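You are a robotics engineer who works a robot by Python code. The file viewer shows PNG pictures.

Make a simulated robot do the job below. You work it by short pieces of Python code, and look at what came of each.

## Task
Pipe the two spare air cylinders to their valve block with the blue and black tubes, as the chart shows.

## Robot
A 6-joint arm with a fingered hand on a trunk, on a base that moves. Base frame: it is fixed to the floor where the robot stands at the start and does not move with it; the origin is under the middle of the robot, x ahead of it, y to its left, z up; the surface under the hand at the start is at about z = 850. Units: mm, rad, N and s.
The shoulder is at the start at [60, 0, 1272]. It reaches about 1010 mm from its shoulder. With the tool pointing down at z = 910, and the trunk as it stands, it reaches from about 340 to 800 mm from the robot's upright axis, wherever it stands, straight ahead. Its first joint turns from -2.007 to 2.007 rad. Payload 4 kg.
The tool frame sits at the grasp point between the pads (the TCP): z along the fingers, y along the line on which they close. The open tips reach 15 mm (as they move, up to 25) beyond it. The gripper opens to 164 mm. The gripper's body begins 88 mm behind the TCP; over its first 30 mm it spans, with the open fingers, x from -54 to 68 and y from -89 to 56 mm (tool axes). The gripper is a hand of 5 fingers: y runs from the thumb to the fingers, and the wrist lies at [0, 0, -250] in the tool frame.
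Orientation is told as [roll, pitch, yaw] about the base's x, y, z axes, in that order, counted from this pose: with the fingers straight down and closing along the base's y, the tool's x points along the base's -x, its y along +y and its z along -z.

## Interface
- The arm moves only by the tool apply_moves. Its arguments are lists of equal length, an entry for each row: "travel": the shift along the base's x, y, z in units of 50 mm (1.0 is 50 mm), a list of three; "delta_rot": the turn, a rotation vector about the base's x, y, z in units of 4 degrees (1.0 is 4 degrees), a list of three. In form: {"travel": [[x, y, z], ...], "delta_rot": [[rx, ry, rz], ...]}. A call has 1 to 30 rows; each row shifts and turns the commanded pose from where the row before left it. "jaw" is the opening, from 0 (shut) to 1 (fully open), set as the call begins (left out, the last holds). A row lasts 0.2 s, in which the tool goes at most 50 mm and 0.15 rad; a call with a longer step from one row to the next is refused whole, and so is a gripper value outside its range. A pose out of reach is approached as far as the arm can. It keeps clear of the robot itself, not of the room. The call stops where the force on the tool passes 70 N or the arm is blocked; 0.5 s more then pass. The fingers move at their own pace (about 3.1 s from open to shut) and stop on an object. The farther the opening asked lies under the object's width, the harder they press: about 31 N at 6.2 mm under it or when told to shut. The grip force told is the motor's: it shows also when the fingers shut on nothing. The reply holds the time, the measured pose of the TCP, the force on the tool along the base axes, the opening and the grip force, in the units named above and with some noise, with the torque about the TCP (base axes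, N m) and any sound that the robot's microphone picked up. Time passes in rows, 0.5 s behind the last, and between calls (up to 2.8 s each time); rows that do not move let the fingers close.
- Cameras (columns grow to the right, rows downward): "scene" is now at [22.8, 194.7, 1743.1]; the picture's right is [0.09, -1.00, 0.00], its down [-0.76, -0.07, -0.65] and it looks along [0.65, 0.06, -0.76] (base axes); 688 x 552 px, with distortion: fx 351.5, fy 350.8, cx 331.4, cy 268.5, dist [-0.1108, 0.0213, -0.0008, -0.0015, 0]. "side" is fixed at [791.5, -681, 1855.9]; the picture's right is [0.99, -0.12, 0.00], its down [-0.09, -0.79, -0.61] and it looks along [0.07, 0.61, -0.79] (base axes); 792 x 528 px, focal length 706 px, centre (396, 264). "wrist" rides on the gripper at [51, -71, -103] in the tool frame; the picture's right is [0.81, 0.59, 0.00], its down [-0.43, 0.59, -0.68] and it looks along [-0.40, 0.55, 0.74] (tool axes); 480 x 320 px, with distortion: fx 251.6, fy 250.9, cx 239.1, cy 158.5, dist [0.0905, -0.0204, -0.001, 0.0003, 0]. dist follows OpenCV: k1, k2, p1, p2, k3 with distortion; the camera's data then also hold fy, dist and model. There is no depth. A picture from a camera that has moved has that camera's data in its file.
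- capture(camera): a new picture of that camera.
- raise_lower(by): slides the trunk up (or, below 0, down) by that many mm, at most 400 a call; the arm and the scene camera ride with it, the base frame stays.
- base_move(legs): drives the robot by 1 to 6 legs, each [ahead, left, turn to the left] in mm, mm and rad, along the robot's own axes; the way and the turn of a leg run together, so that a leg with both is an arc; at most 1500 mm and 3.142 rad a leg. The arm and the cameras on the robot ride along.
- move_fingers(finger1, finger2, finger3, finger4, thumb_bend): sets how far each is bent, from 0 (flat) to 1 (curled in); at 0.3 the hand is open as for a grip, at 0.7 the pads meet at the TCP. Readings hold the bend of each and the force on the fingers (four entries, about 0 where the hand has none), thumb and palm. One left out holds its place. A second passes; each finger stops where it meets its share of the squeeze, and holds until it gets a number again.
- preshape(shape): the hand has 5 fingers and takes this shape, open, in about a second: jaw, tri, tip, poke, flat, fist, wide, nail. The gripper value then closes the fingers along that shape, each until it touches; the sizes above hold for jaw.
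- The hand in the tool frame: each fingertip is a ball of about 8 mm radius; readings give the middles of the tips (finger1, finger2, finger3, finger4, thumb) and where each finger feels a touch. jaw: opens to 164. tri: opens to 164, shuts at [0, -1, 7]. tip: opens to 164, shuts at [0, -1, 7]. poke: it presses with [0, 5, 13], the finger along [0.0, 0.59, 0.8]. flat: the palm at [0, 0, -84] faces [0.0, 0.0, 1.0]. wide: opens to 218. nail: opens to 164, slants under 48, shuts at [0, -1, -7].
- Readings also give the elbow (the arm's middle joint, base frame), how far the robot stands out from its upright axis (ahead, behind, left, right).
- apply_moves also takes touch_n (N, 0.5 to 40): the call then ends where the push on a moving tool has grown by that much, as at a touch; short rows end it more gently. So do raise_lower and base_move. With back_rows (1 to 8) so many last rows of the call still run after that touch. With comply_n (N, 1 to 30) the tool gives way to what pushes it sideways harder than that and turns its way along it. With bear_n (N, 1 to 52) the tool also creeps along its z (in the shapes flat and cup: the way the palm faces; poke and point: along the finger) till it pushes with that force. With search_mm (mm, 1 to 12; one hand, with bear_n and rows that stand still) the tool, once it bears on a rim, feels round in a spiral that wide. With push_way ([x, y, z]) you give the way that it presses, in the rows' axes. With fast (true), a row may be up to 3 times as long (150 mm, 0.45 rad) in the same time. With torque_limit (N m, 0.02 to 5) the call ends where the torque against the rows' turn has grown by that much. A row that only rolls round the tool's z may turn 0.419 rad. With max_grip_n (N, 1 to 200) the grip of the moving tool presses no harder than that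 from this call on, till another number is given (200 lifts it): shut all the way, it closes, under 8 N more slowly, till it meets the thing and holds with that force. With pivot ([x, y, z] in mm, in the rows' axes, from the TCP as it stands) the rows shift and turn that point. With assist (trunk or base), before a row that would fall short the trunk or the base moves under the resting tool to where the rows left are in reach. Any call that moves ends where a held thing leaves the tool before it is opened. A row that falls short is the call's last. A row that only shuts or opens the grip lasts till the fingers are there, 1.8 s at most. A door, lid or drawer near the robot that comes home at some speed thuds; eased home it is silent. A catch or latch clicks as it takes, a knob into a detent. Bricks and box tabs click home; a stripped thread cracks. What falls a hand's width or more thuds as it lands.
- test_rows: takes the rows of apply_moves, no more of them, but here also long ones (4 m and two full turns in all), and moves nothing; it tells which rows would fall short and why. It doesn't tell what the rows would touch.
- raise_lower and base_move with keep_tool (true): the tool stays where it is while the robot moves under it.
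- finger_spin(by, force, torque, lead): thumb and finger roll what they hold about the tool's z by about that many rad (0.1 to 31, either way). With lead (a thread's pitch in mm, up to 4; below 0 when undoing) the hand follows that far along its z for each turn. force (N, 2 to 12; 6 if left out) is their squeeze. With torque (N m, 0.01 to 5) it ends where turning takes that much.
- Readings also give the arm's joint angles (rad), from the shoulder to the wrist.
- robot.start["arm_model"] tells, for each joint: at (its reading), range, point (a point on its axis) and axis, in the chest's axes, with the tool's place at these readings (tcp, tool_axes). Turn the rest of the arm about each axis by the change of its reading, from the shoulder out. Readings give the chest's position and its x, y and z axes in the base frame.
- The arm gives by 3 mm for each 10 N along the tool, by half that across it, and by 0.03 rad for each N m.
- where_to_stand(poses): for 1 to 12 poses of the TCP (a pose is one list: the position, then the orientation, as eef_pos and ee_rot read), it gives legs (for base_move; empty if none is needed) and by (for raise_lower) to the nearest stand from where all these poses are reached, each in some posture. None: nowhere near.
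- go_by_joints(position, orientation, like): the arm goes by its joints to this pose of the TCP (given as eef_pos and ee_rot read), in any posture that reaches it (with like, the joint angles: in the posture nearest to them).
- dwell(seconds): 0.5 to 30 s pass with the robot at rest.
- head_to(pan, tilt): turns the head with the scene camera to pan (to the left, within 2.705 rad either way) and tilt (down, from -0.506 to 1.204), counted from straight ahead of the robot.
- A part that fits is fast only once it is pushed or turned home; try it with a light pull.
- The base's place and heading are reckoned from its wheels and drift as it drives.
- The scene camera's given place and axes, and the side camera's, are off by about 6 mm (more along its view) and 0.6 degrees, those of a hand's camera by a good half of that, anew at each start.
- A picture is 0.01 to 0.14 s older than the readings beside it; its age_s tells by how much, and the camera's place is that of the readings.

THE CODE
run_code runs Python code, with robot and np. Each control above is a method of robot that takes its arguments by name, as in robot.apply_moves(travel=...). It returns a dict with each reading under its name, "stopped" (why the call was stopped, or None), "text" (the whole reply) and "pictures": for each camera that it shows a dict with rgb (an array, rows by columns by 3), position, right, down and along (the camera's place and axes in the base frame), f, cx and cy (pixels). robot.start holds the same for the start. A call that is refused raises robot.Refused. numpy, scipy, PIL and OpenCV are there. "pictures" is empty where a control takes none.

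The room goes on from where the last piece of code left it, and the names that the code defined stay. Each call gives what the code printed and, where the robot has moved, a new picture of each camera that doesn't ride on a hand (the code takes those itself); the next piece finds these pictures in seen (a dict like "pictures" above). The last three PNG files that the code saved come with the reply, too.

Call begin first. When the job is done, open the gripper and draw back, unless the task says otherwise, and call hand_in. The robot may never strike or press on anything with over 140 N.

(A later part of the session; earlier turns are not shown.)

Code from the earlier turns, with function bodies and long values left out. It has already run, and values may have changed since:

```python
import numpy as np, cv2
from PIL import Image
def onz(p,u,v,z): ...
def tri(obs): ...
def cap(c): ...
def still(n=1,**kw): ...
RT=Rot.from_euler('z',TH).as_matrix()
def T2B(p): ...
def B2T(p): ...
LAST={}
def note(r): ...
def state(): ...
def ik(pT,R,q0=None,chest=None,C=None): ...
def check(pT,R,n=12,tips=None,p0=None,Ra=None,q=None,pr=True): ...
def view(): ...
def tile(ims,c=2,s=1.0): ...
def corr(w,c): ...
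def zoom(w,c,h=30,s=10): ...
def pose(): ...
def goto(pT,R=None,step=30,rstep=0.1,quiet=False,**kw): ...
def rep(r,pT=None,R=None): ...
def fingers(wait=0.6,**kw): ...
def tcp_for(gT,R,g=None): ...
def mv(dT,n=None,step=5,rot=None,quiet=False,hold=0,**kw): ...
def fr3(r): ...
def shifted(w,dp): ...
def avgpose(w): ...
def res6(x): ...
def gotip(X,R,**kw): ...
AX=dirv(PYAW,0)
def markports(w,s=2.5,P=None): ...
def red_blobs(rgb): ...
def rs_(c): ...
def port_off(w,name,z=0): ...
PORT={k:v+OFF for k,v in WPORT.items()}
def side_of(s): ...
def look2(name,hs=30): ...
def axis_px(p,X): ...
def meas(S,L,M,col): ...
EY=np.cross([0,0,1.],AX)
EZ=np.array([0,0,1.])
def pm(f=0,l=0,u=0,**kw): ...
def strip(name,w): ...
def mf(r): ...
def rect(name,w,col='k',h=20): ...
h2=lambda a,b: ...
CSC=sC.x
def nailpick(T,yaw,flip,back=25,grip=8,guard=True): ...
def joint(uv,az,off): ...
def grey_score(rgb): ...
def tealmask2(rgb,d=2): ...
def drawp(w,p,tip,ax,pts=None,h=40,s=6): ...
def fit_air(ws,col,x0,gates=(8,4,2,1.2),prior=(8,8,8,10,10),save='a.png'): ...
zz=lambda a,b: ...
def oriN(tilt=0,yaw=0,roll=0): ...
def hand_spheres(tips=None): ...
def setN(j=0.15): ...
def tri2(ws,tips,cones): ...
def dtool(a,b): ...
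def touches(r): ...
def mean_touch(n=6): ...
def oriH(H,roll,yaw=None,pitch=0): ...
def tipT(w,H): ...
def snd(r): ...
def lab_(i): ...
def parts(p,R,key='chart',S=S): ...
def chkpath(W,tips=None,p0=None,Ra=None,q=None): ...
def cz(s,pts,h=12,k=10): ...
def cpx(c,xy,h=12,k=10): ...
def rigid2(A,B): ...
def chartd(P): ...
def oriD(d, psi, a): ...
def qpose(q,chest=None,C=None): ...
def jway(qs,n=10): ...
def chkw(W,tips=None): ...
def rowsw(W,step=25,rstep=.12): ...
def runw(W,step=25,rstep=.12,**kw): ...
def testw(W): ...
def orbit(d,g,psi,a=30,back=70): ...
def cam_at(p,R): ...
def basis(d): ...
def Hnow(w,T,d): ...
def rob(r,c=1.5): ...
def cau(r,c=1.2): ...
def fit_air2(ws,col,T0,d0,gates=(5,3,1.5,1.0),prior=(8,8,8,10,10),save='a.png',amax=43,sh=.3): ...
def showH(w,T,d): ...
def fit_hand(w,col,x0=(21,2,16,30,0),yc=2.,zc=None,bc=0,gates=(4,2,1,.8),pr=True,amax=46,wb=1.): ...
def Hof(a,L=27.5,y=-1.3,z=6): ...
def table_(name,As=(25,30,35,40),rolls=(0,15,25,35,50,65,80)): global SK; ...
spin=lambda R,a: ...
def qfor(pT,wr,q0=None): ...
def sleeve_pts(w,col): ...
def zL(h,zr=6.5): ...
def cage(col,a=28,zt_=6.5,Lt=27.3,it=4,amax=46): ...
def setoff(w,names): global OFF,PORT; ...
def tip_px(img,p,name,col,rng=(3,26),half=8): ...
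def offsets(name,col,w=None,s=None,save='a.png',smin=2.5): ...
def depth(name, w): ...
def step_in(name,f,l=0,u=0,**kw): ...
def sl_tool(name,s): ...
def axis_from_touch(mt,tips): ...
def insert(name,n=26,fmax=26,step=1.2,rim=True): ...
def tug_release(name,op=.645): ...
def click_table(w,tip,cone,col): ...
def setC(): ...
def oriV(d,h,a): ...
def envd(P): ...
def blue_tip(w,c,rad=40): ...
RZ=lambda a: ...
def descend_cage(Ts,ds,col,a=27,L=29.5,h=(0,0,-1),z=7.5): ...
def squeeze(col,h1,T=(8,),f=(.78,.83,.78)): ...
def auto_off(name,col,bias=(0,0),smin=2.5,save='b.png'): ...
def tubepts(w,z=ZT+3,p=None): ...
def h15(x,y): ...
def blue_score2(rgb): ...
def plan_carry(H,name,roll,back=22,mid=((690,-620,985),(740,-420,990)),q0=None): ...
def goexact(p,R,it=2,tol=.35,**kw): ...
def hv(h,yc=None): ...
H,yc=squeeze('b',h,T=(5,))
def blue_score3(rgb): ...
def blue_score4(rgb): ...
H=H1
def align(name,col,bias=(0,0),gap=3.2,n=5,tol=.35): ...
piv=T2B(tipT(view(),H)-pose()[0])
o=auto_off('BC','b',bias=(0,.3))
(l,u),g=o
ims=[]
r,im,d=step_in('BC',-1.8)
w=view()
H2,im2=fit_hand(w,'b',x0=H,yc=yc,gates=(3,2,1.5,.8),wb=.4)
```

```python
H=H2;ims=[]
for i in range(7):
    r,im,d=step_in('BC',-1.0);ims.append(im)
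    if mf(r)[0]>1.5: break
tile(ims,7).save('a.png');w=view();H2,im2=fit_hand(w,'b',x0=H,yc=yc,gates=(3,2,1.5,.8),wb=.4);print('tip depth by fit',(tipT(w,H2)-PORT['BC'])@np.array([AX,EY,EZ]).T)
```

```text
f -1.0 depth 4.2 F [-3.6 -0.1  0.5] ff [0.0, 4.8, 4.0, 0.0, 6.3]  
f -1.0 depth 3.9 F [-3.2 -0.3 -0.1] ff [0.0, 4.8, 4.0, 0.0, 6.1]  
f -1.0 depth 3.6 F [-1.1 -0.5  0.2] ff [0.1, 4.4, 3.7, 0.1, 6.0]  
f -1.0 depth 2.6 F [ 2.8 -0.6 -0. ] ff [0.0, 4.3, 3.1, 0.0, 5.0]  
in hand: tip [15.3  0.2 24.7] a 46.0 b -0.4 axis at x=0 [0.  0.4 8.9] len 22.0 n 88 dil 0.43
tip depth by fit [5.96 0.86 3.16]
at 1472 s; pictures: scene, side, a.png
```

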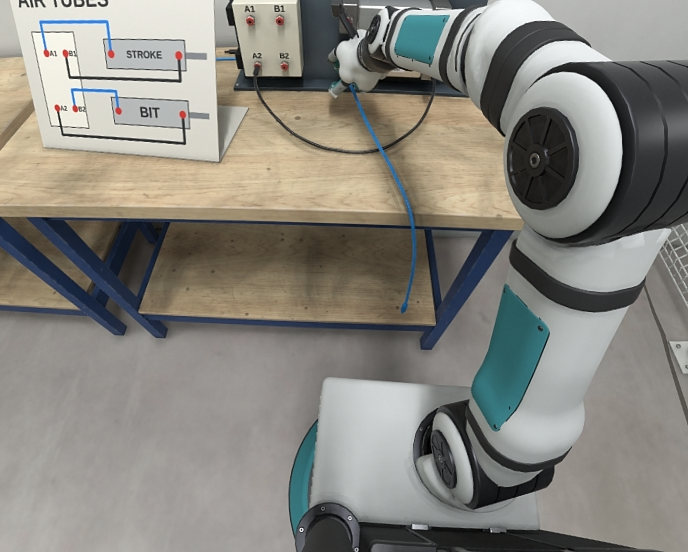

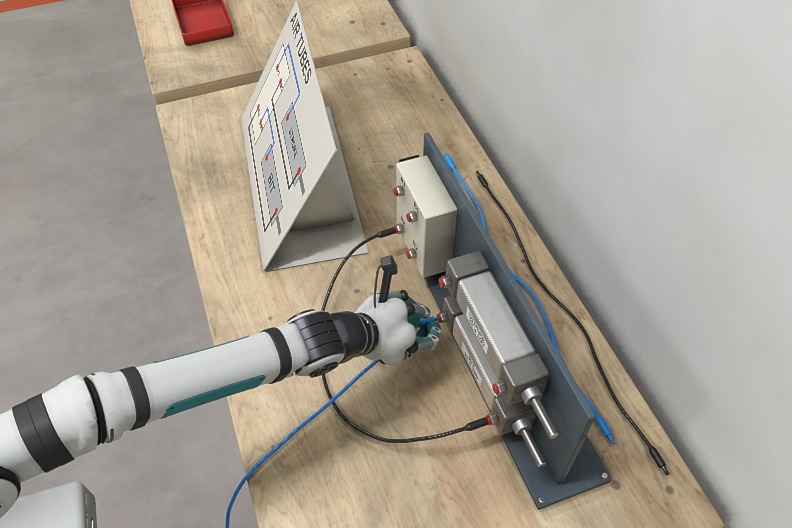

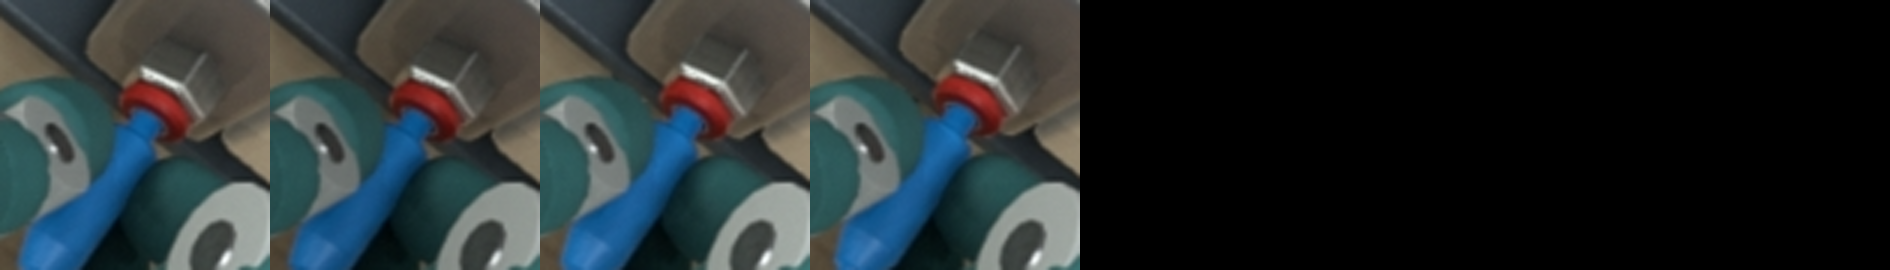

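```python
r,im,d=step_in('BC',2.0);r,im,d=step_in('BC',0.8);w=view();H2,im2=fit_hand(w,'b',x0=H2,yc=yc,gates=(3,2,1.5,.8),wb=.4);Tp=tipT(w,H2);print((Tp-PORT['BC'])@np.array([AX,EY,EZ]).T,mf(LAST))
r=fingers(finger2=.64,finger3=.64,thumb_bend=.635,wait=1.2);fr3(r);wo=view()
Hn=Hof(30,L=32,y=0,z=7.5);Rn=oriH(Hn,25,pitch=0);pn=tcp_for(Tp,Rn,Hn[:3]);print(pn-pose()[0]);check(pn,Rn);check(pn+AX*8,Rn)
Image.fromarray(zoom(wo,(255,125),60,6)).save('a.png')
```

```text
f 2.0 depth 3.2 F [-1.1 -2.8 -0. ] ff [0.0, 5.4, 3.7, 0.0, 5.1]  
f 0.8 depth 3.6 F [-2.7 -1.4 -0.6] ff [0.0, 5.0, 3.7, 0.0, 5.2]  
in hand: tip [14.7  0.6 23.9] a 45.4 b 0.6 axis at x=0 [-0.   0.4  9. ] len 20.9 n 84 dil 0.41
[6.86 0.19 3.13] [-2.4 -1.5 -0.4]
open 49.0 grip 0.0 tips [[12.6, 15.0, 6.5], [-12.4, 15.2, 6.3], [-0.1, -21.3, 6.2]] ff [0.0, 0.0, 0.1, 0.0, 0.0, 0.1] F [-0.4  0.1  0.3] []
[-8.48 -1.61  2.17]
  chk {'table': 48, 'panel': 14, 'fit': 27, 'chart': 192, 'wall': 296} ikerr 0.0 margin 0.60 j1 min|q5| 0.36 qend [-0.21  0.4   0.    1.36  0.39  0.81  1.68]
  chk {'table': 48, 'panel': 11, 'fit': 21, 'chart': 192, 'wall': 292} ikerr 0.0 margin 0.59 j5 min|q5| 0.36 qend [-0.21  0.42  0.    1.32  0.39  0.82  1.68]
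at 1477 s; pictures: scene, side, a.png
```

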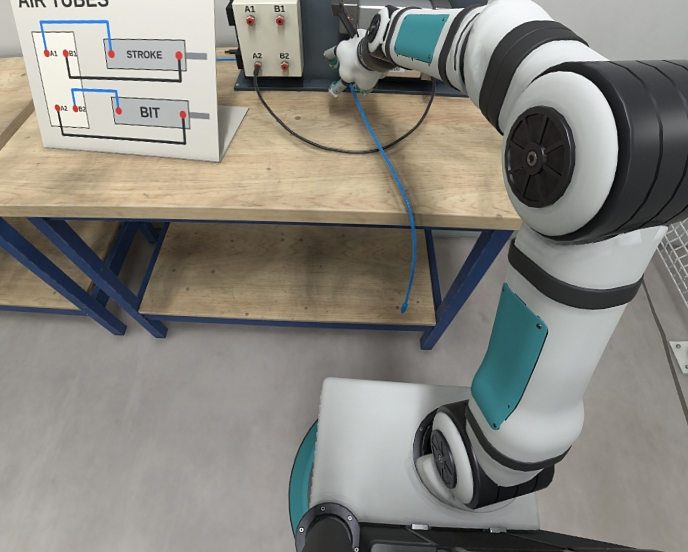

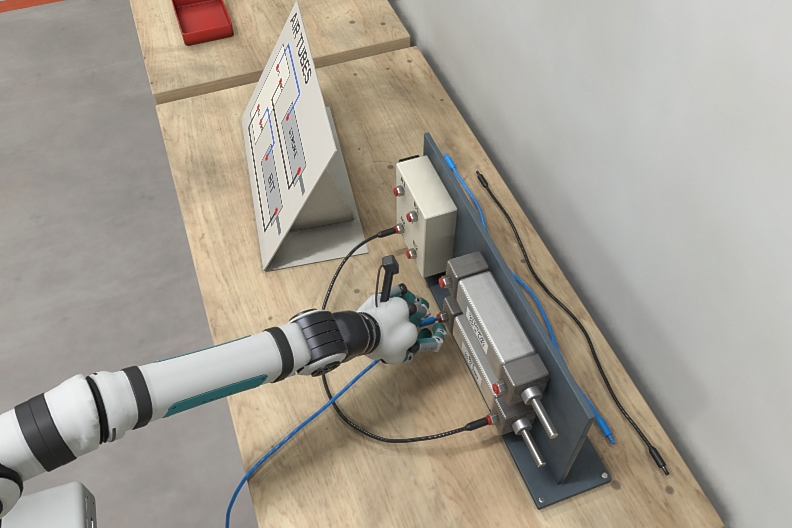

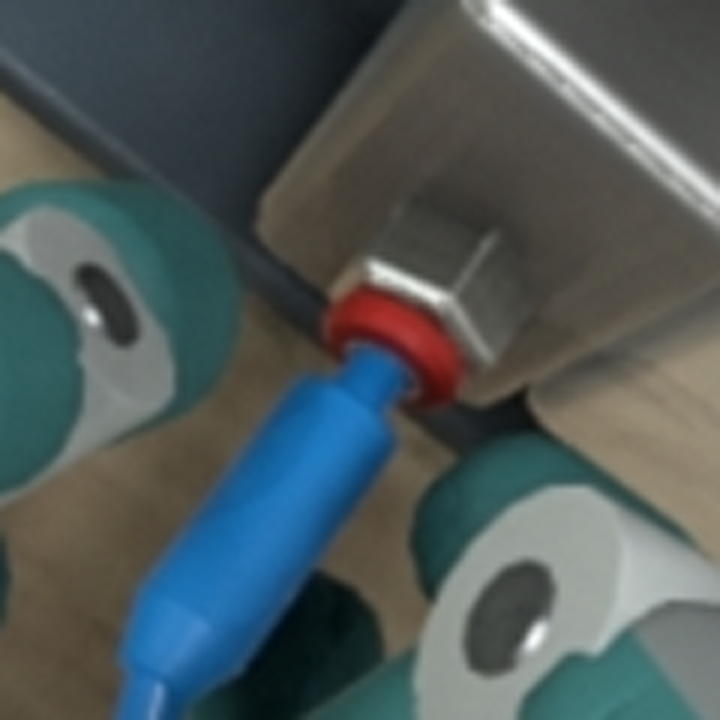

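```python
p,R=pose()
r=runw([(p+(pn-p)*.8,R),(pn,Rn)],step=2,rstep=.03,touch_n=3)
state();w=view();H3,im=fit_hand(w,'b',x0=Hn,yc=0,gates=(5,3,1.5,.8),wb=.4)
r=fingers(finger2=.78,finger3=.83,thumb_bend=.78,wait=1.5);fr3(r);mt=mean_touch(4);print(np.round([mt[i] for i in(1,2,4)],1),mf(LAST))
P=axis_from_touch(mt,LAST['fingertips']);print('touch axis',P.round(1).tolist(),'z at x=0',(P[:,2]-P[:,0]*np.tan(np.radians(30))).round(1))
yc=(mt[1][1]+mt[2][1])/4+mt[4][1]/2;w=view();H4,im2=fit_hand(w,'b',x0=H3,yc=yc,gates=(5,3,1.5,.8),wb=.4);tile([im,im2],2).save('a.png')
```

```text
at [ 865.5 -253.1  933.5] F [-0.7 -1.   0.6] err [ 1.1 -2.2  0.5] rot 0.55deg q [-0.21  0.39  0.    1.38  0.41  0.8   1.66] 
in hand: tip [25.9  0.3 24.8] a 28.7 b 0.8 axis at x=0 [ 0.  -0.1 10.6] len 29.5 n 147 dil 0.16
open 46.1 grip 7.0 tips [[6.9, 9.3, 4.7], [-7.8, 11.5, 3.2], [0.6, -12.1, 6.5]] ff [0.1, 3.3, 3.8, 0.0, 6.1, 0.0] F [-1.5 -0.1  0.6] ['touch: [-, [6.7, 6.1, 9.9], [-5.2, 5.6, 3.2], -, [0.1, -6.1, 7.5]]']
[[ 6.8  6.   9.8]
 [-4.9  5.8  4.2]
 [ 0.  -5.8  7.9]] [-1.4 -0.4  0.1]
touch axis [[6.6, 3.1, 14.3], [-2.6, 1.1, 5.1], [-0.4, -0.6, 9.0]] z at x=0 [10.5  6.6  9.3]
in hand: tip [26.3  0.1 25.3] a 30.1 b 0.1 axis at x=0 [ 0.   0.  10.1] len 30.3 n 75 dil 0.16
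at 1487 s; pictures: scene, side, a.png
```

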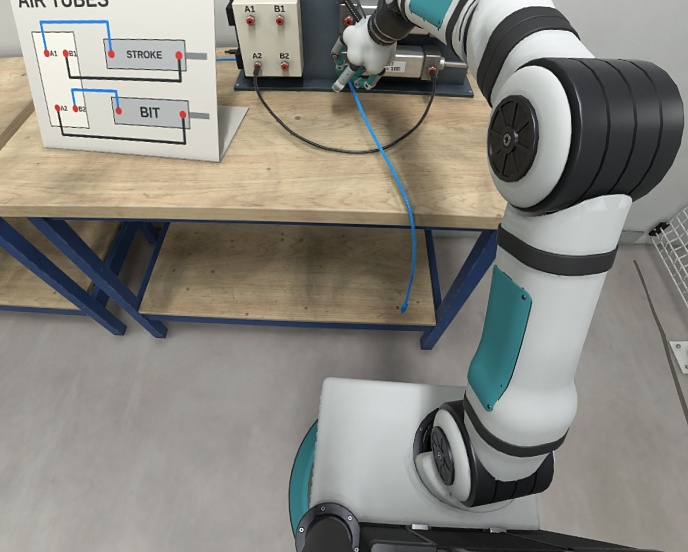

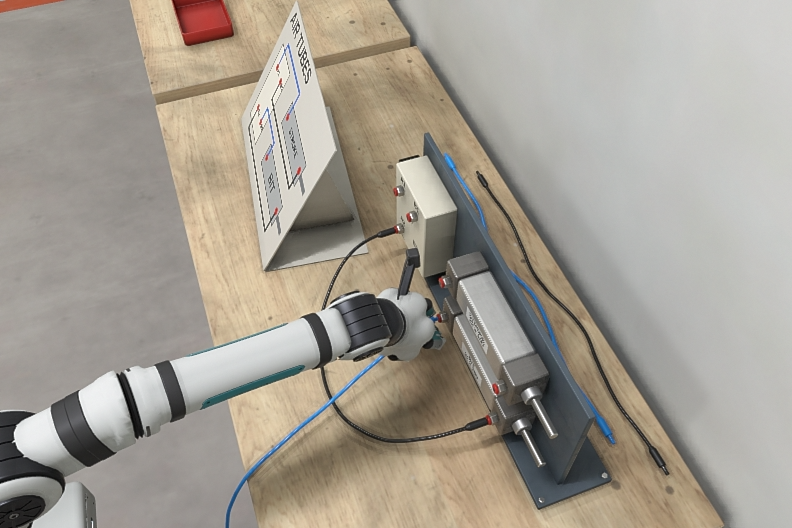

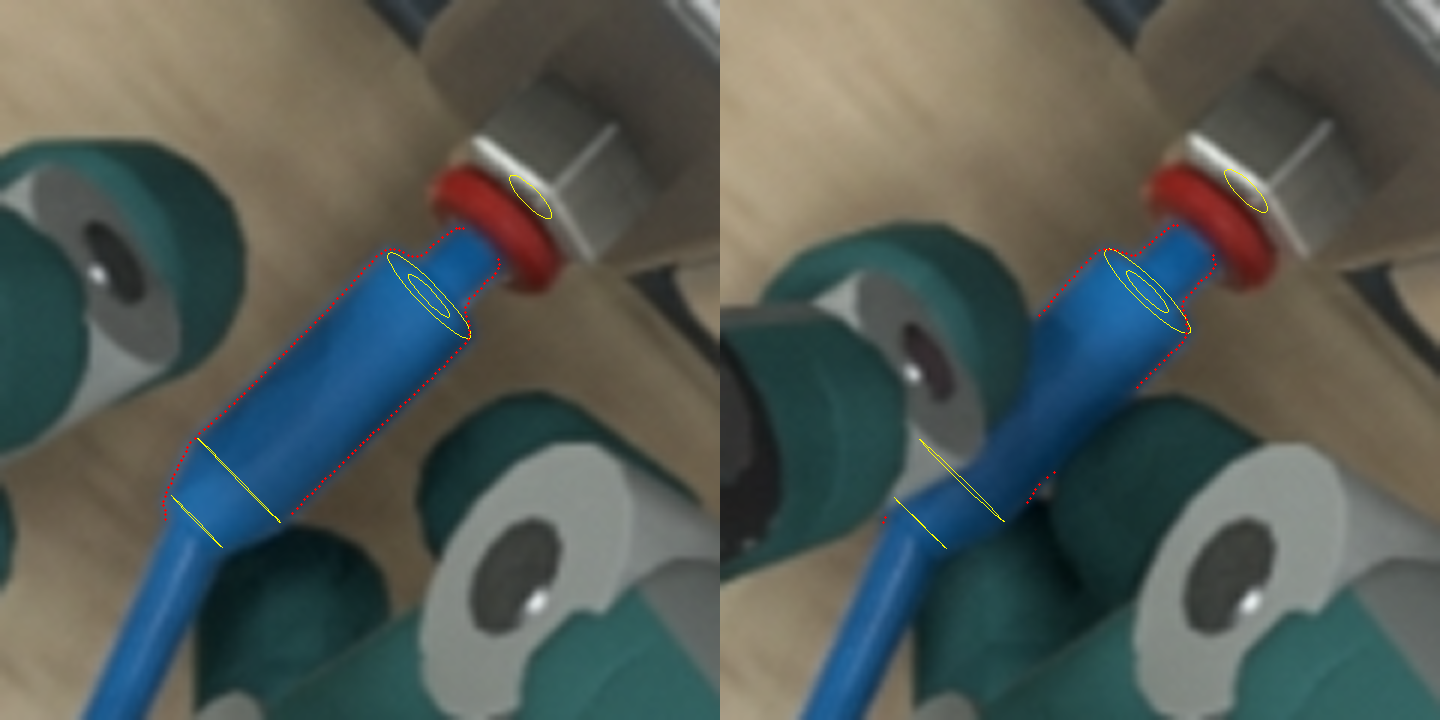

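```python
def reseat(H,dz,dL=0,dy=0,col='b'):
    fingers(finger2=.655,finger3=.655,thumb_bend=.65,wait=.6)
    p,R=pose();ax=dtool(*H[3:]);perp=np.array([-ax[2],0,ax[0]]);d=perp*dz*ax[0]+ax*dL+np.array([0,dy,0]);mv(B2T(R@d),quiet=True,hold=4,step=1);state()
    dd=R.T@T2B(pose()[0]-p);print('moved',dd.round(1),'asked',d.round(1));H=H.copy();H[:3]-=dd
    r=fingers(finger2=.78,finger3=.83,thumb_bend=.78,wait=1.5);fr3(r);mt=mean_touch(4);print(mf(LAST))
    P=axis_from_touch(mt,LAST['fingertips']);print('touch axis',P.round(1).tolist(),'z at x=0',(P[:,2]-P[:,0]*np.tan(np.radians(H[3]))).round(1))
    yc=(mt[1][1]+mt[2][1])/4+mt[4][1]/2;H,im=fit_hand(view(),col,x0=H,yc=yc,gates=(5,3,1.5,.8),wb=.4);Image.fromarray(im).save('a.png');print('z,L',np.round(zL(H),1));return H,yc
H,yc=reseat(H4,3.0)
```

```text
moved [-0.9  0.2  3.3] asked [-1.3  0.   2.2]
open 46.4 grip 5.9 tips [[7.9, 11.0, 4.1], [-7.5, 11.0, 4.8], [-0.6, -12.1, 7.6]] ff [0.0, 2.9, 3.6, 0.1, 5.9, 0.0] F [-0.9  0.6  0. ] ['touch: [-, [5.7, 6.5, 7.3], [-5.8, 5.7, 4.6], -, [0.3, -5.7, 7.5]]']
[-1.4  0.1  0. ]
touch axis [[4.6, 1.5, 9.6], [-5.3, 1.1, 2.8], [0.3, -0.7, 6.9]] z at x=0 [6.9 5.9 6.7]
in hand: tip [26.7  0.7 22.2] a 30.2 b 1.2 axis at x=0 [0.  0.  6.7] len 30.9 n 73 dil 0.17
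z,L [ 6.7 31. ]
at 1496 s; pictures: scene, side, a.png
```

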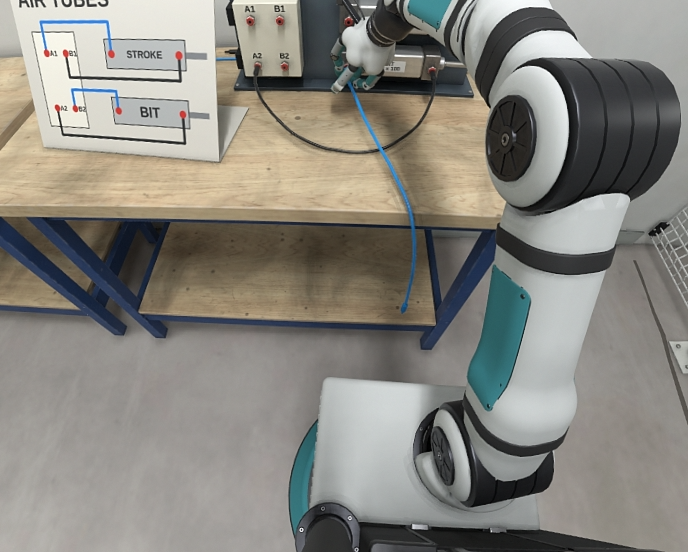

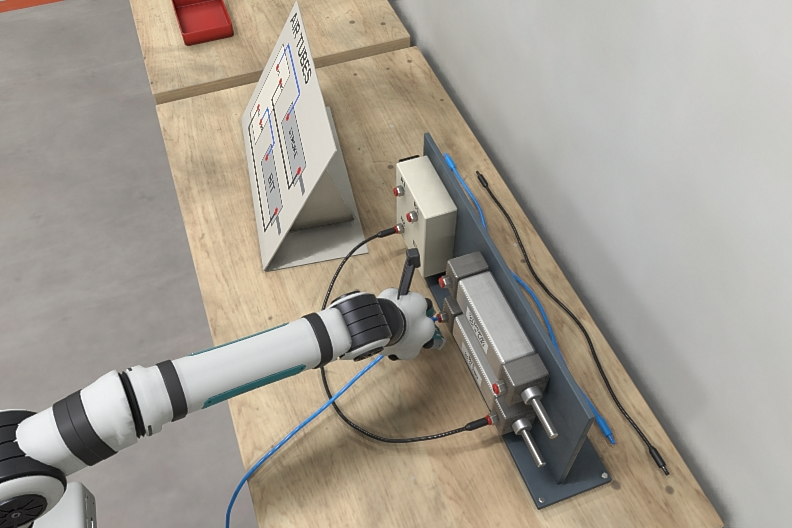

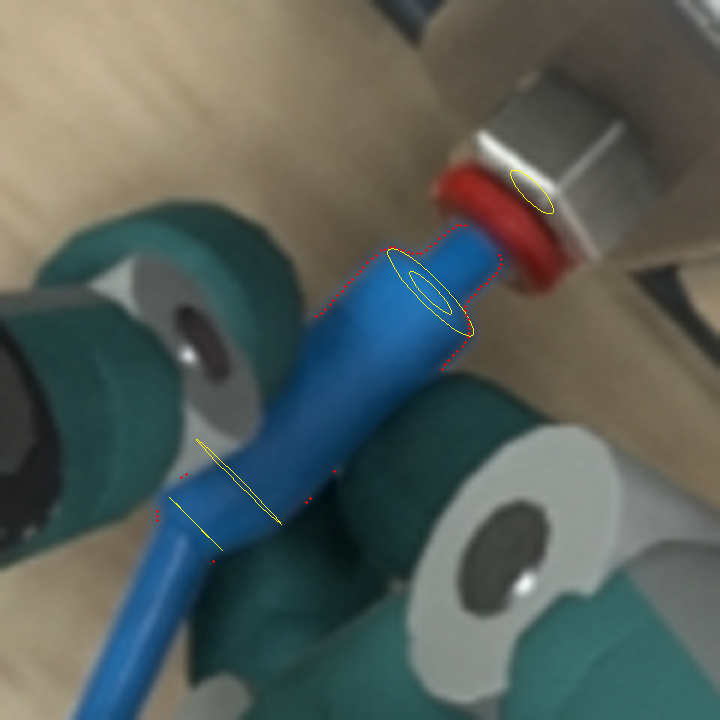

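```python
r=note(still(1,max_grip_n=24));r=fingers(finger2=.78,finger3=.83,thumb_bend=.78,wait=1.5);fr3(r);print(mf(r))
if min(r['finger forces'][1:3])>4.5: ok=insert('BC',n=20,rim=False);print(ok)
else: Image.fromarray(zoom(view(),(255,125),60,6)).save('a.png')
```

```text
open 44.7 grip 18.9 tips [[6.9, 12.6, 4.7], [-5.7, 12.2, 4.8], [0.9, -9.7, 6.2]] ff [0.1, 10.5, 9.6, 0.0, 17.2, 0.0] F [-2.8  0.1  1.6] ['touch: [-, [5.5, 7.4, 7.0], [-4.9, 6.7, 4.7], -, [0.3, -4.9, 6.1]]']
[-3.1  0.   1.2]
f 1.2 depth 6.1 F [-5.4  0.2  1.7] ff [0.0, 10.7, 9.7, 0.0, 17.7]  
      Fy -0.9 Fperp -1.4 touch z-tip z [0.7, -2.0, -0.8]
f 1.2 depth 6.3 F [-5.4  0.1  1.4] ff [0.0, 10.8, 9.7, 0.0, 17.7]  
      Fy -0.7 Fperp -1.2 touch z-tip z [1.0, -1.6, -1.3]
f 1.2 depth 6.5 F [-6.2 -0.1  2. ] ff [0.0, 10.9, 9.7, 0.0, 17.8]  
      Fy -0.8 Fperp -1.8 touch z-tip z [1.5, -1.4, 0.7]
f 1.2 depth 7.7 F [-9.1  0.4  1.1] ff [0.1, 11.1, 10.0, 0.0, 18.0]  
      Fy -0.9 Fperp -0.8 touch z-tip z [0.7, -1.6, 0.6]
f 1.2 depth 8.3 F [-10.3   0.9   1.6] ff [0.0, 10.3, 9.8, 0.1, 18.7]  
      Fy -1.6 Fperp -1.1 touch z-tip z [0.7, -0.2, -0.3]
f 1.2 depth 8.8 F [-11.2   1.8   1.3] ff [0.1, 10.4, 9.9, 0.0, 18.6]  
      Fy -2.2 Fperp -0.4 touch z-tip z [0.1, -0.9, -0.2]
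f 1.2 depth 9.6 F [-13.8   0.6   1.2] ff [0.0, 11.0, 10.0, 0.0, 18.5]  
      Fy -1.1 Fperp -0.8 touch z-tip z [0.3, -0.7, 0.5]
f 1.2 depth 10.1 F [-14.8   0.2   1.3] ff [0.0, 11.1, 10.1, 0.1, 18.7]  
      Fy -0.8 Fperp -1.1 touch z-tip z [0.9, -0.9, -0.5]
f 1.2 depth 11.0 F [-14.9   0.6   1.6] ff [0.0, 10.8, 10.2, 0.1, 18.7]  
      Fy -1.3 Fperp -1.2 touch z-tip z [0.9, -1.4, 0.3]
f 1.2 depth 13.3 F [-16.4  -0.4   0.7] ff [0.0, 11.2, 10.4, 0.0, 18.5]  
      Fy -0.0 Fperp -0.8 touch z-tip z [1.7, -1.6, 0.1]
f 1.2 depth 14.9 F [-12.9   0.3   1.5] ff [0.0, 10.7, 10.1, 0.0, 18.2]  ['heard: snap']
      Fy -1.0 Fperp -1.2 touch z-tip z [1.9, -1.2, -0.4]
True
at 1509 s; pictures: scene, side, a.png
```

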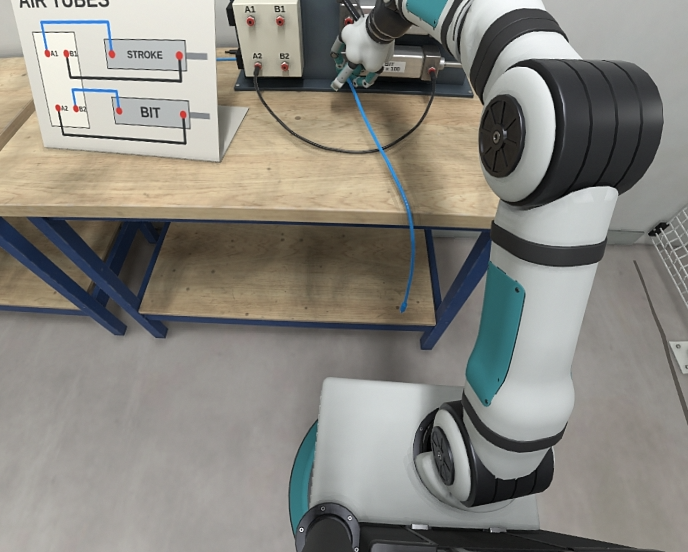

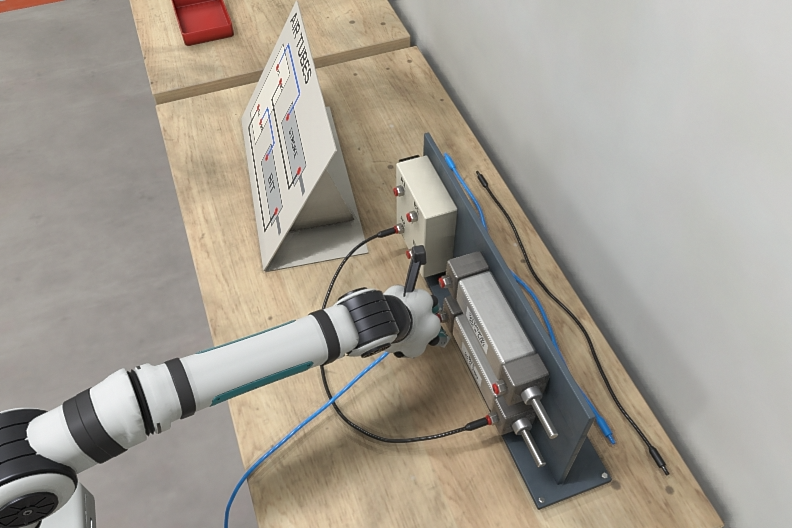

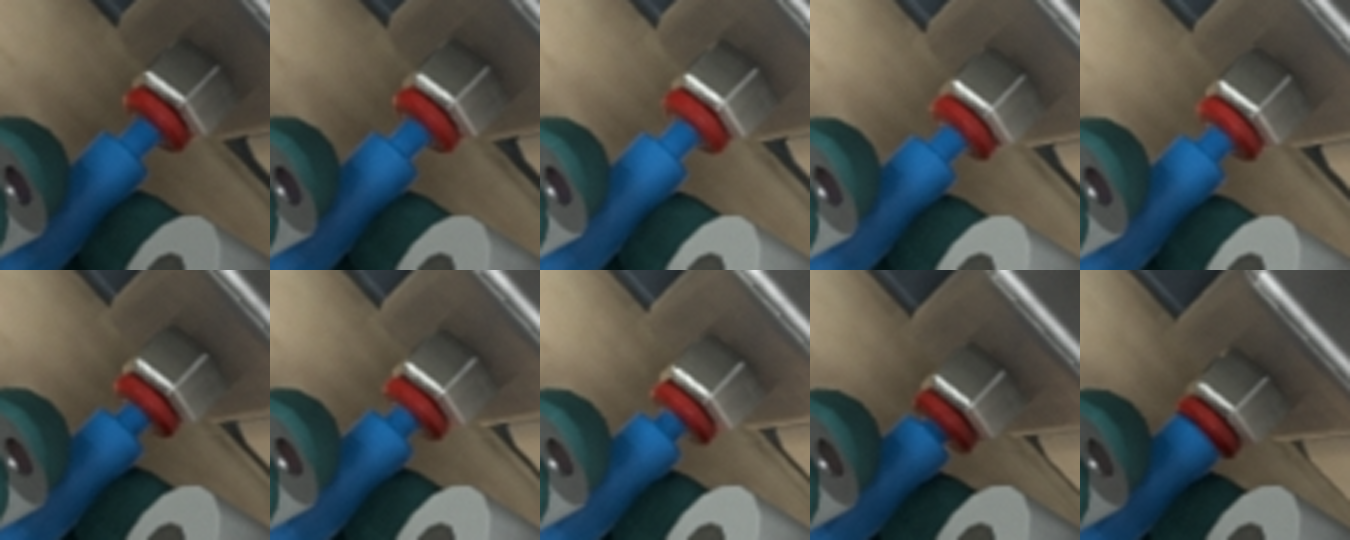

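```python
held=tug_release('BC');print(held)
```

```text
f -3.0 depth 14.2 F [-7.8  0.   1.8] ff [0.1, 11.2, 9.5, 0.0, 17.7]  
f -1.3 depth 13.8 F [-4.1  1.5  2.1] ff [0.0, 10.6, 9.0, 0.0, 18.4]  
f -1.3 depth 13.4 F [-2.5  0.8  2.7] ff [0.0, 10.8, 9.0, 0.1, 18.2]  
f -1.3 depth 12.9 F [0.6 0.6 2.7] ff [0.1, 10.9, 9.0, 0.0, 17.9]  
f -1.3 depth 12.4 F [3.4 0.4 2.5] ff [0.0, 10.8, 9.0, 0.0, 18.0]  
f -1.3 depth 12.1 F [5.5 2.  1.6] ff [0.0, 9.9, 8.9, 0.0, 17.5]  
open 49.4 grip 0.0 tips [[12.1, 16.8, 6.6], [-11.8, 17.5, 6.4], [0.5, -23.2, 5.7]] ff [0.1, 0.0, 0.1, 0.0, 0.1, 0.0] F [-0.6 -0.4 -0.4] []
True
at 1517 s; pictures: scene, side, a.png
```

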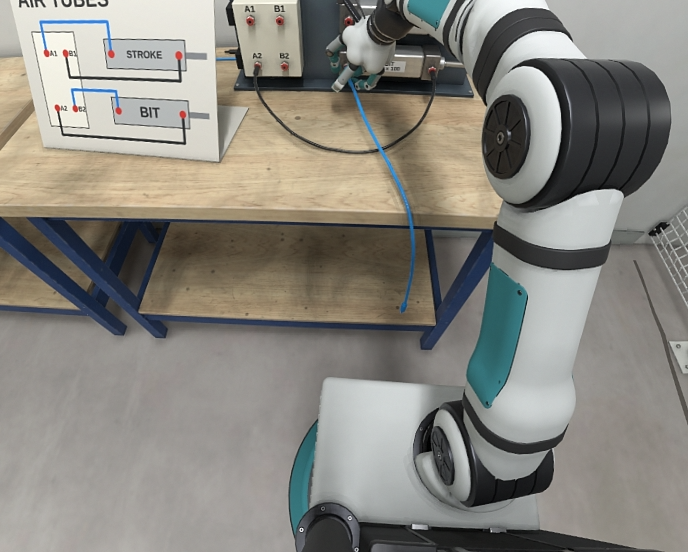

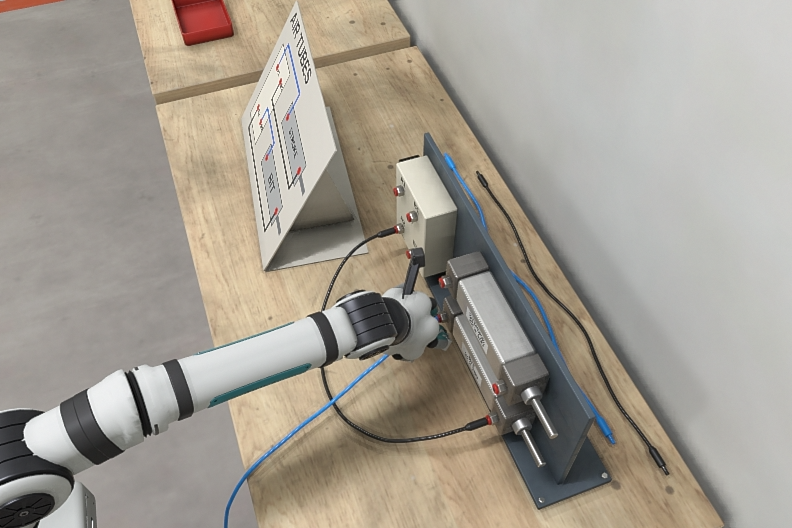

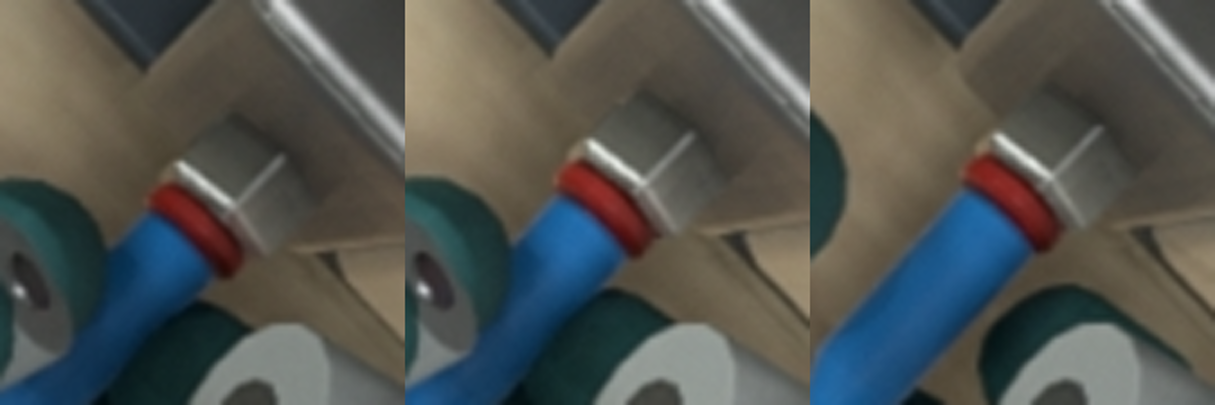

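```python
sc1=cap('scene')
p,R=pose();X,Y,Z=(RT.T@R).T
W=[(p-Z*30-AX*5,R),(p-Z*70-AX*50,R),(np.array([720,-270,1020.]),R)]
if chkw(W): r=runw(W,step=10,touch_n=4)
r=note(robot.raise_lower(by=140));rep(r);sc2=cap('scene')
print(B2T(LAST['chest position']),LAST['trunk travel left (down, up)'])
tile([zoom(sc1,(405,305),30,8),zoom(sc2,(400,330),30,8)],2).save('a.png')
```

```text
way {'table': 58, 'panel': 16, 'fit': 25, 'chart': 203, 'wall': 297} ikerr 0.0 margin 0.27 min|q5| 0.82 qend [-0.24 -0.04  0.    1.69  0.35  0.9   1.75]
at [ 721.5 -271.  1020.1] F [0.5 0.2 0.6] err [ 1.5 -1.   0.1] rot 0.21deg q [-0.23 -0.04  0.    1.69  0.35  0.9   1.75] 
at [ 721.8 -270.2 1160.8] F [0.1 0.6 0.1] q [-0.24 -0.04  0.    1.68  0.35  0.91  1.75] 
[ 121.41 -469.56  990.8 ] [-520.0, 470.0]
at 1527 s; pictures: scene, side, a.png
```

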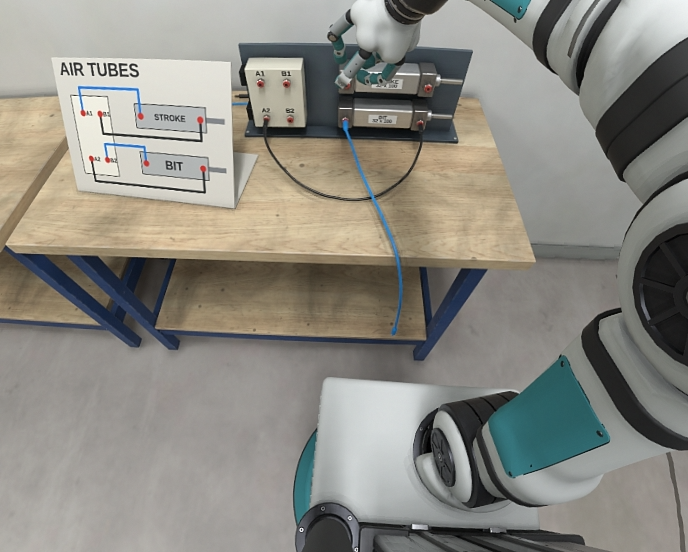

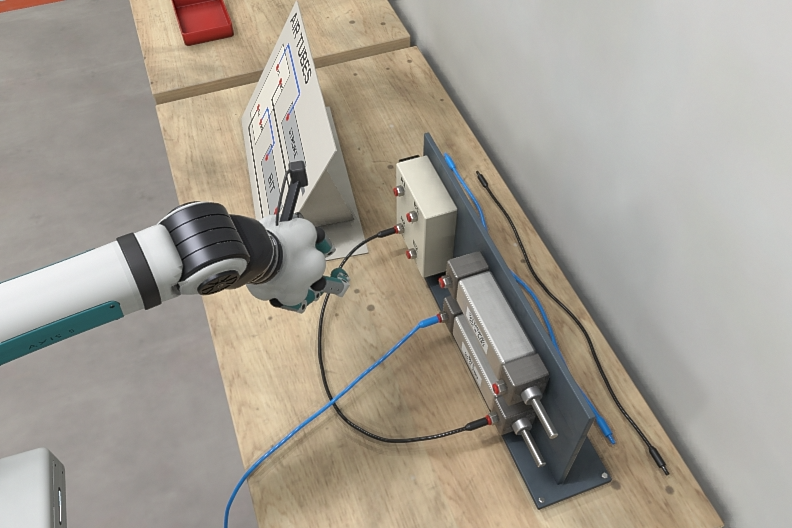

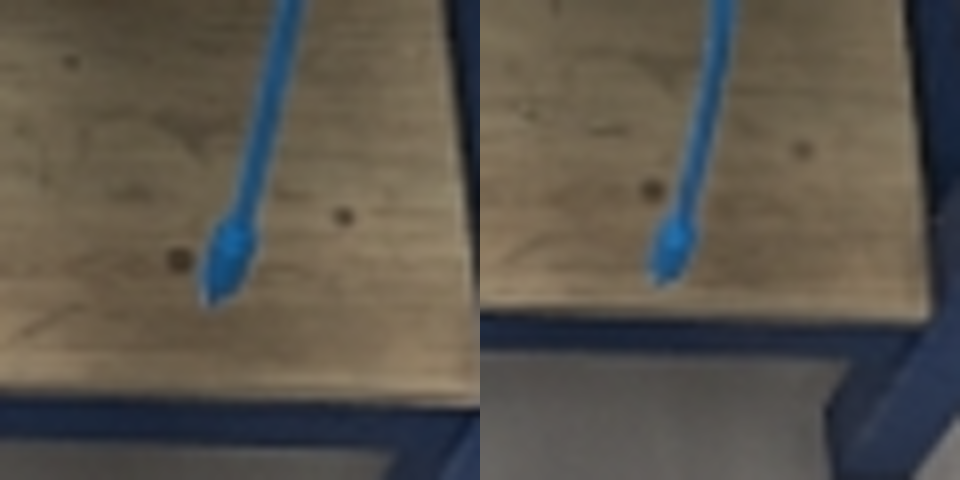

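```python
X_,e=tri([(corr(sc1,CSC),375+238/8,275+232/8),(corr(sc2,CSC),370+(680-480)/8,300+232/8)]);print(B2T(X_),e)
for z in (660,640,620,600): print(B2T(onz(corr(sc2,CSC),395,329,z)).round(0))
r=note(robot.base_move(legs=[[-140,-166,0]]));rep(r);print(B2T(LAST['chest position']),LAST['robot x, y, heading'])
sc3=cap('scene');Image.fromarray(zoom(sc3,(330,280),60,6)).save('a.png')
```

```text
[ 473.27 -404.07  652.72] [0.81, 0.81]
[ 470. -404.  660.]
[ 478. -407.  640.]
[ 487. -410.  620.]
[ 495. -414.  600.]
at [ 581.1 -432.  1160.3] F [ 0.1 -0.6 -0.2] q [-0.24 -0.04  0.    1.68  0.35  0.91  1.75] 
[ -19.07 -632.91  990.3 ] [105.9, -625.0, 0.201]
at 1529 s; pictures: scene, side, a.png
```

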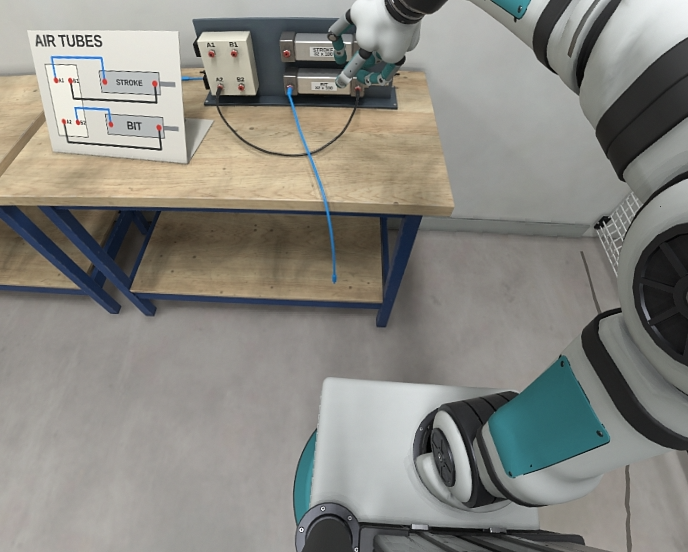

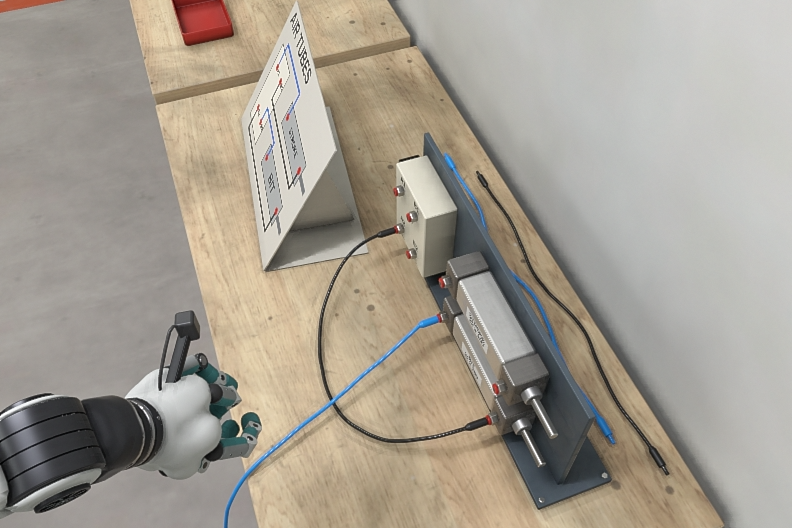

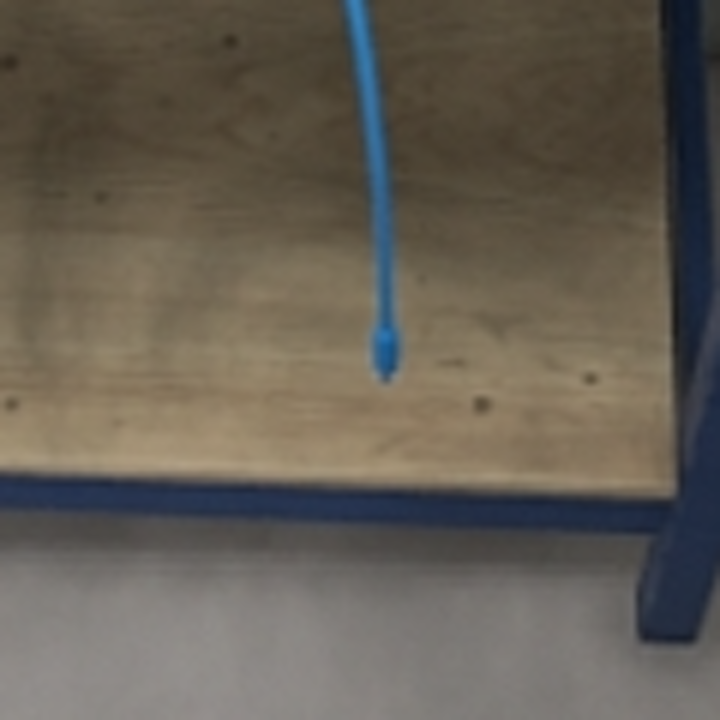

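```python
X_,e=tri([(corr(sc1,CSC),375+238/8-.5,275+232/8-.5),(corr(sc2,CSC),370+(680-480)/8-.5,300+232/8-.5),(corr(sc3,CSC),270+386/6-.5,220+332/6-.5)]);print(B2T(X_),e)
ds=np.array([0,0,-1.]);Ts=B2T(X_)+ds*40
Rg=oriD(ds,-25,24);pg=tcp_for(Ts-ds*27.5,Rg,np.array([0,-.8,6]));X,Y,Z=(RT.T@Rg).T
pv=pg-Z*75;qv,e=ik(pv,Rg,[-.9,1,0,2,-1.7,.9,1.4]);print(qv.round(2),e)
q0=np.array(LAST['joint angles'])
q1=qfor([470,-330,1000],(0,.95,1.4));q2=qfor([420,-320,900],(-1,.85,1.6),q1);q3=qfor([395,-350,740],(-1.5,.9,1.45),q2)
print(q1.round(2),q2.round(2),q3.round(2))
W=jway([q0,q1,q2,q3,qv]);print([x[0].round(0).tolist() for x in W]);chkw(W);testw(W)
```

```text
[ 480.63 -405.41  639.47] [0.95, 0.81, 0.18]
[-1.13  0.97  0.    2.07 -1.52  1.15  1.45] 1.1405168115909908e-13
[-0.61  0.07  0.    1.84  0.    0.95  1.4 ] [-1.01  0.15  0.    2.17 -1.    0.85  1.6 ] [-1.11  0.57  0.    2.28 -1.5   0.9   1.45]
[[530.0, -372.0, 1074.0], [470.0, -330.0, 1000.0], [454.0, -339.0, 960.0], [442.0, -343.0, 933.0], [433.0, -337.0, 914.0], [420.0, -320.0, 900.0], [413.0, -334.0, 817.0], [395.0, -350.0, 740.0], [407.0, -359.0, 701.0], [414.0, -373.0, 660.0]]
way {'table': 104, 'panel': 331, 'fit': 324, 'chart': 345, 'wall': 592} ikerr 0.0 margin 0.26 min|q5| 0.85 qend [-1.13  0.97  0.    2.07 -1.52  1.15  1.45]
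every row is in reach
fingertips at the last pose, as now bent (base frame): [[447.0, -270.0, 697.0], [484.0, -270.0, 645.0], [494.0, -271.0, 667.0], [496.0, -301.0, 688.0], [479.0, -309.0, 657.0]]
at 1529 s; pictures: scene, side
```

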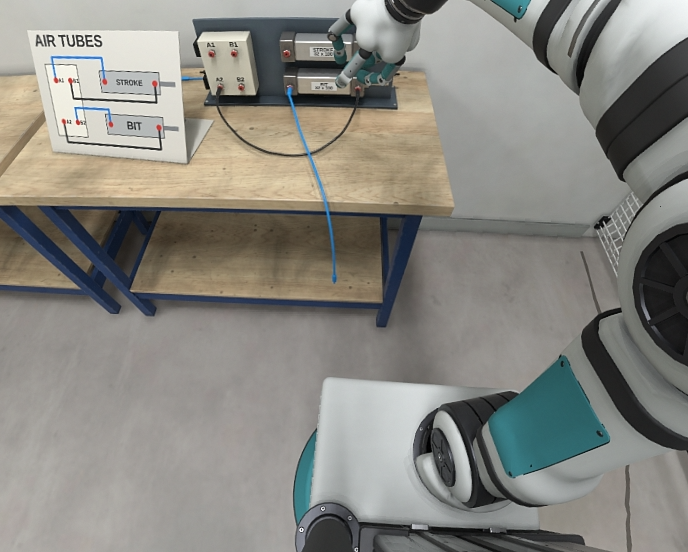

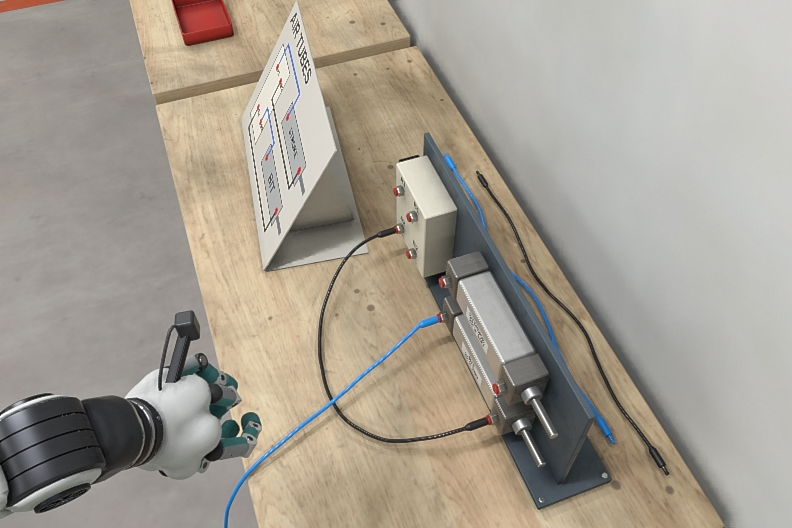

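```python
r=runw(W,step=30,rstep=.12);wa=view()
r=goto(pg-Z*55-Y*45-X*25,Rg,step=15);wb=view()
r=goto(pg-Z*45-X*10,Rg,step=15);wc=view()
tile([wa,wb,wc],2,1.5).save('c.png')
Ts,ds=fit_air2([wa,wb,wc],'b',Ts,ds,gates=(12,8,5,3,1.5,1.0))
```

```text
at [ 413.  -372.6  659.1] F [ 0.  -0.3 -0.3] err [-0.9  0.8 -0.8] rot 0.32deg q [-1.13  0.96  0.    2.08 -1.52  1.15  1.46] 
at [ 421.7 -424.5  674. ] F [-0.6 -0.4  0.1] err [ 1.1  1.8 -0.7] rot 0.11deg q [-1.04  0.9   0.    2.22 -1.64  1.15  1.55] 
at [ 442.3 -388.3  658. ] F [ 0.4 -0.5  0.3] err [-0.2 -1.6  1.1] rot 0.31deg q [-1.04  0.96  0.    2.08 -1.61  1.15  1.47] 
air: tip [ 478.5 -407.   598.1] dir [ 0.02 -0.   -1.  ] n [72, 74, 84] shift [ 0.2 -1.1  0.2 -0.2  1.  -0.6 -0.1  0.2  0.3  0.5]
at 1540 s; pictures: scene, side, c.png, a.png
```

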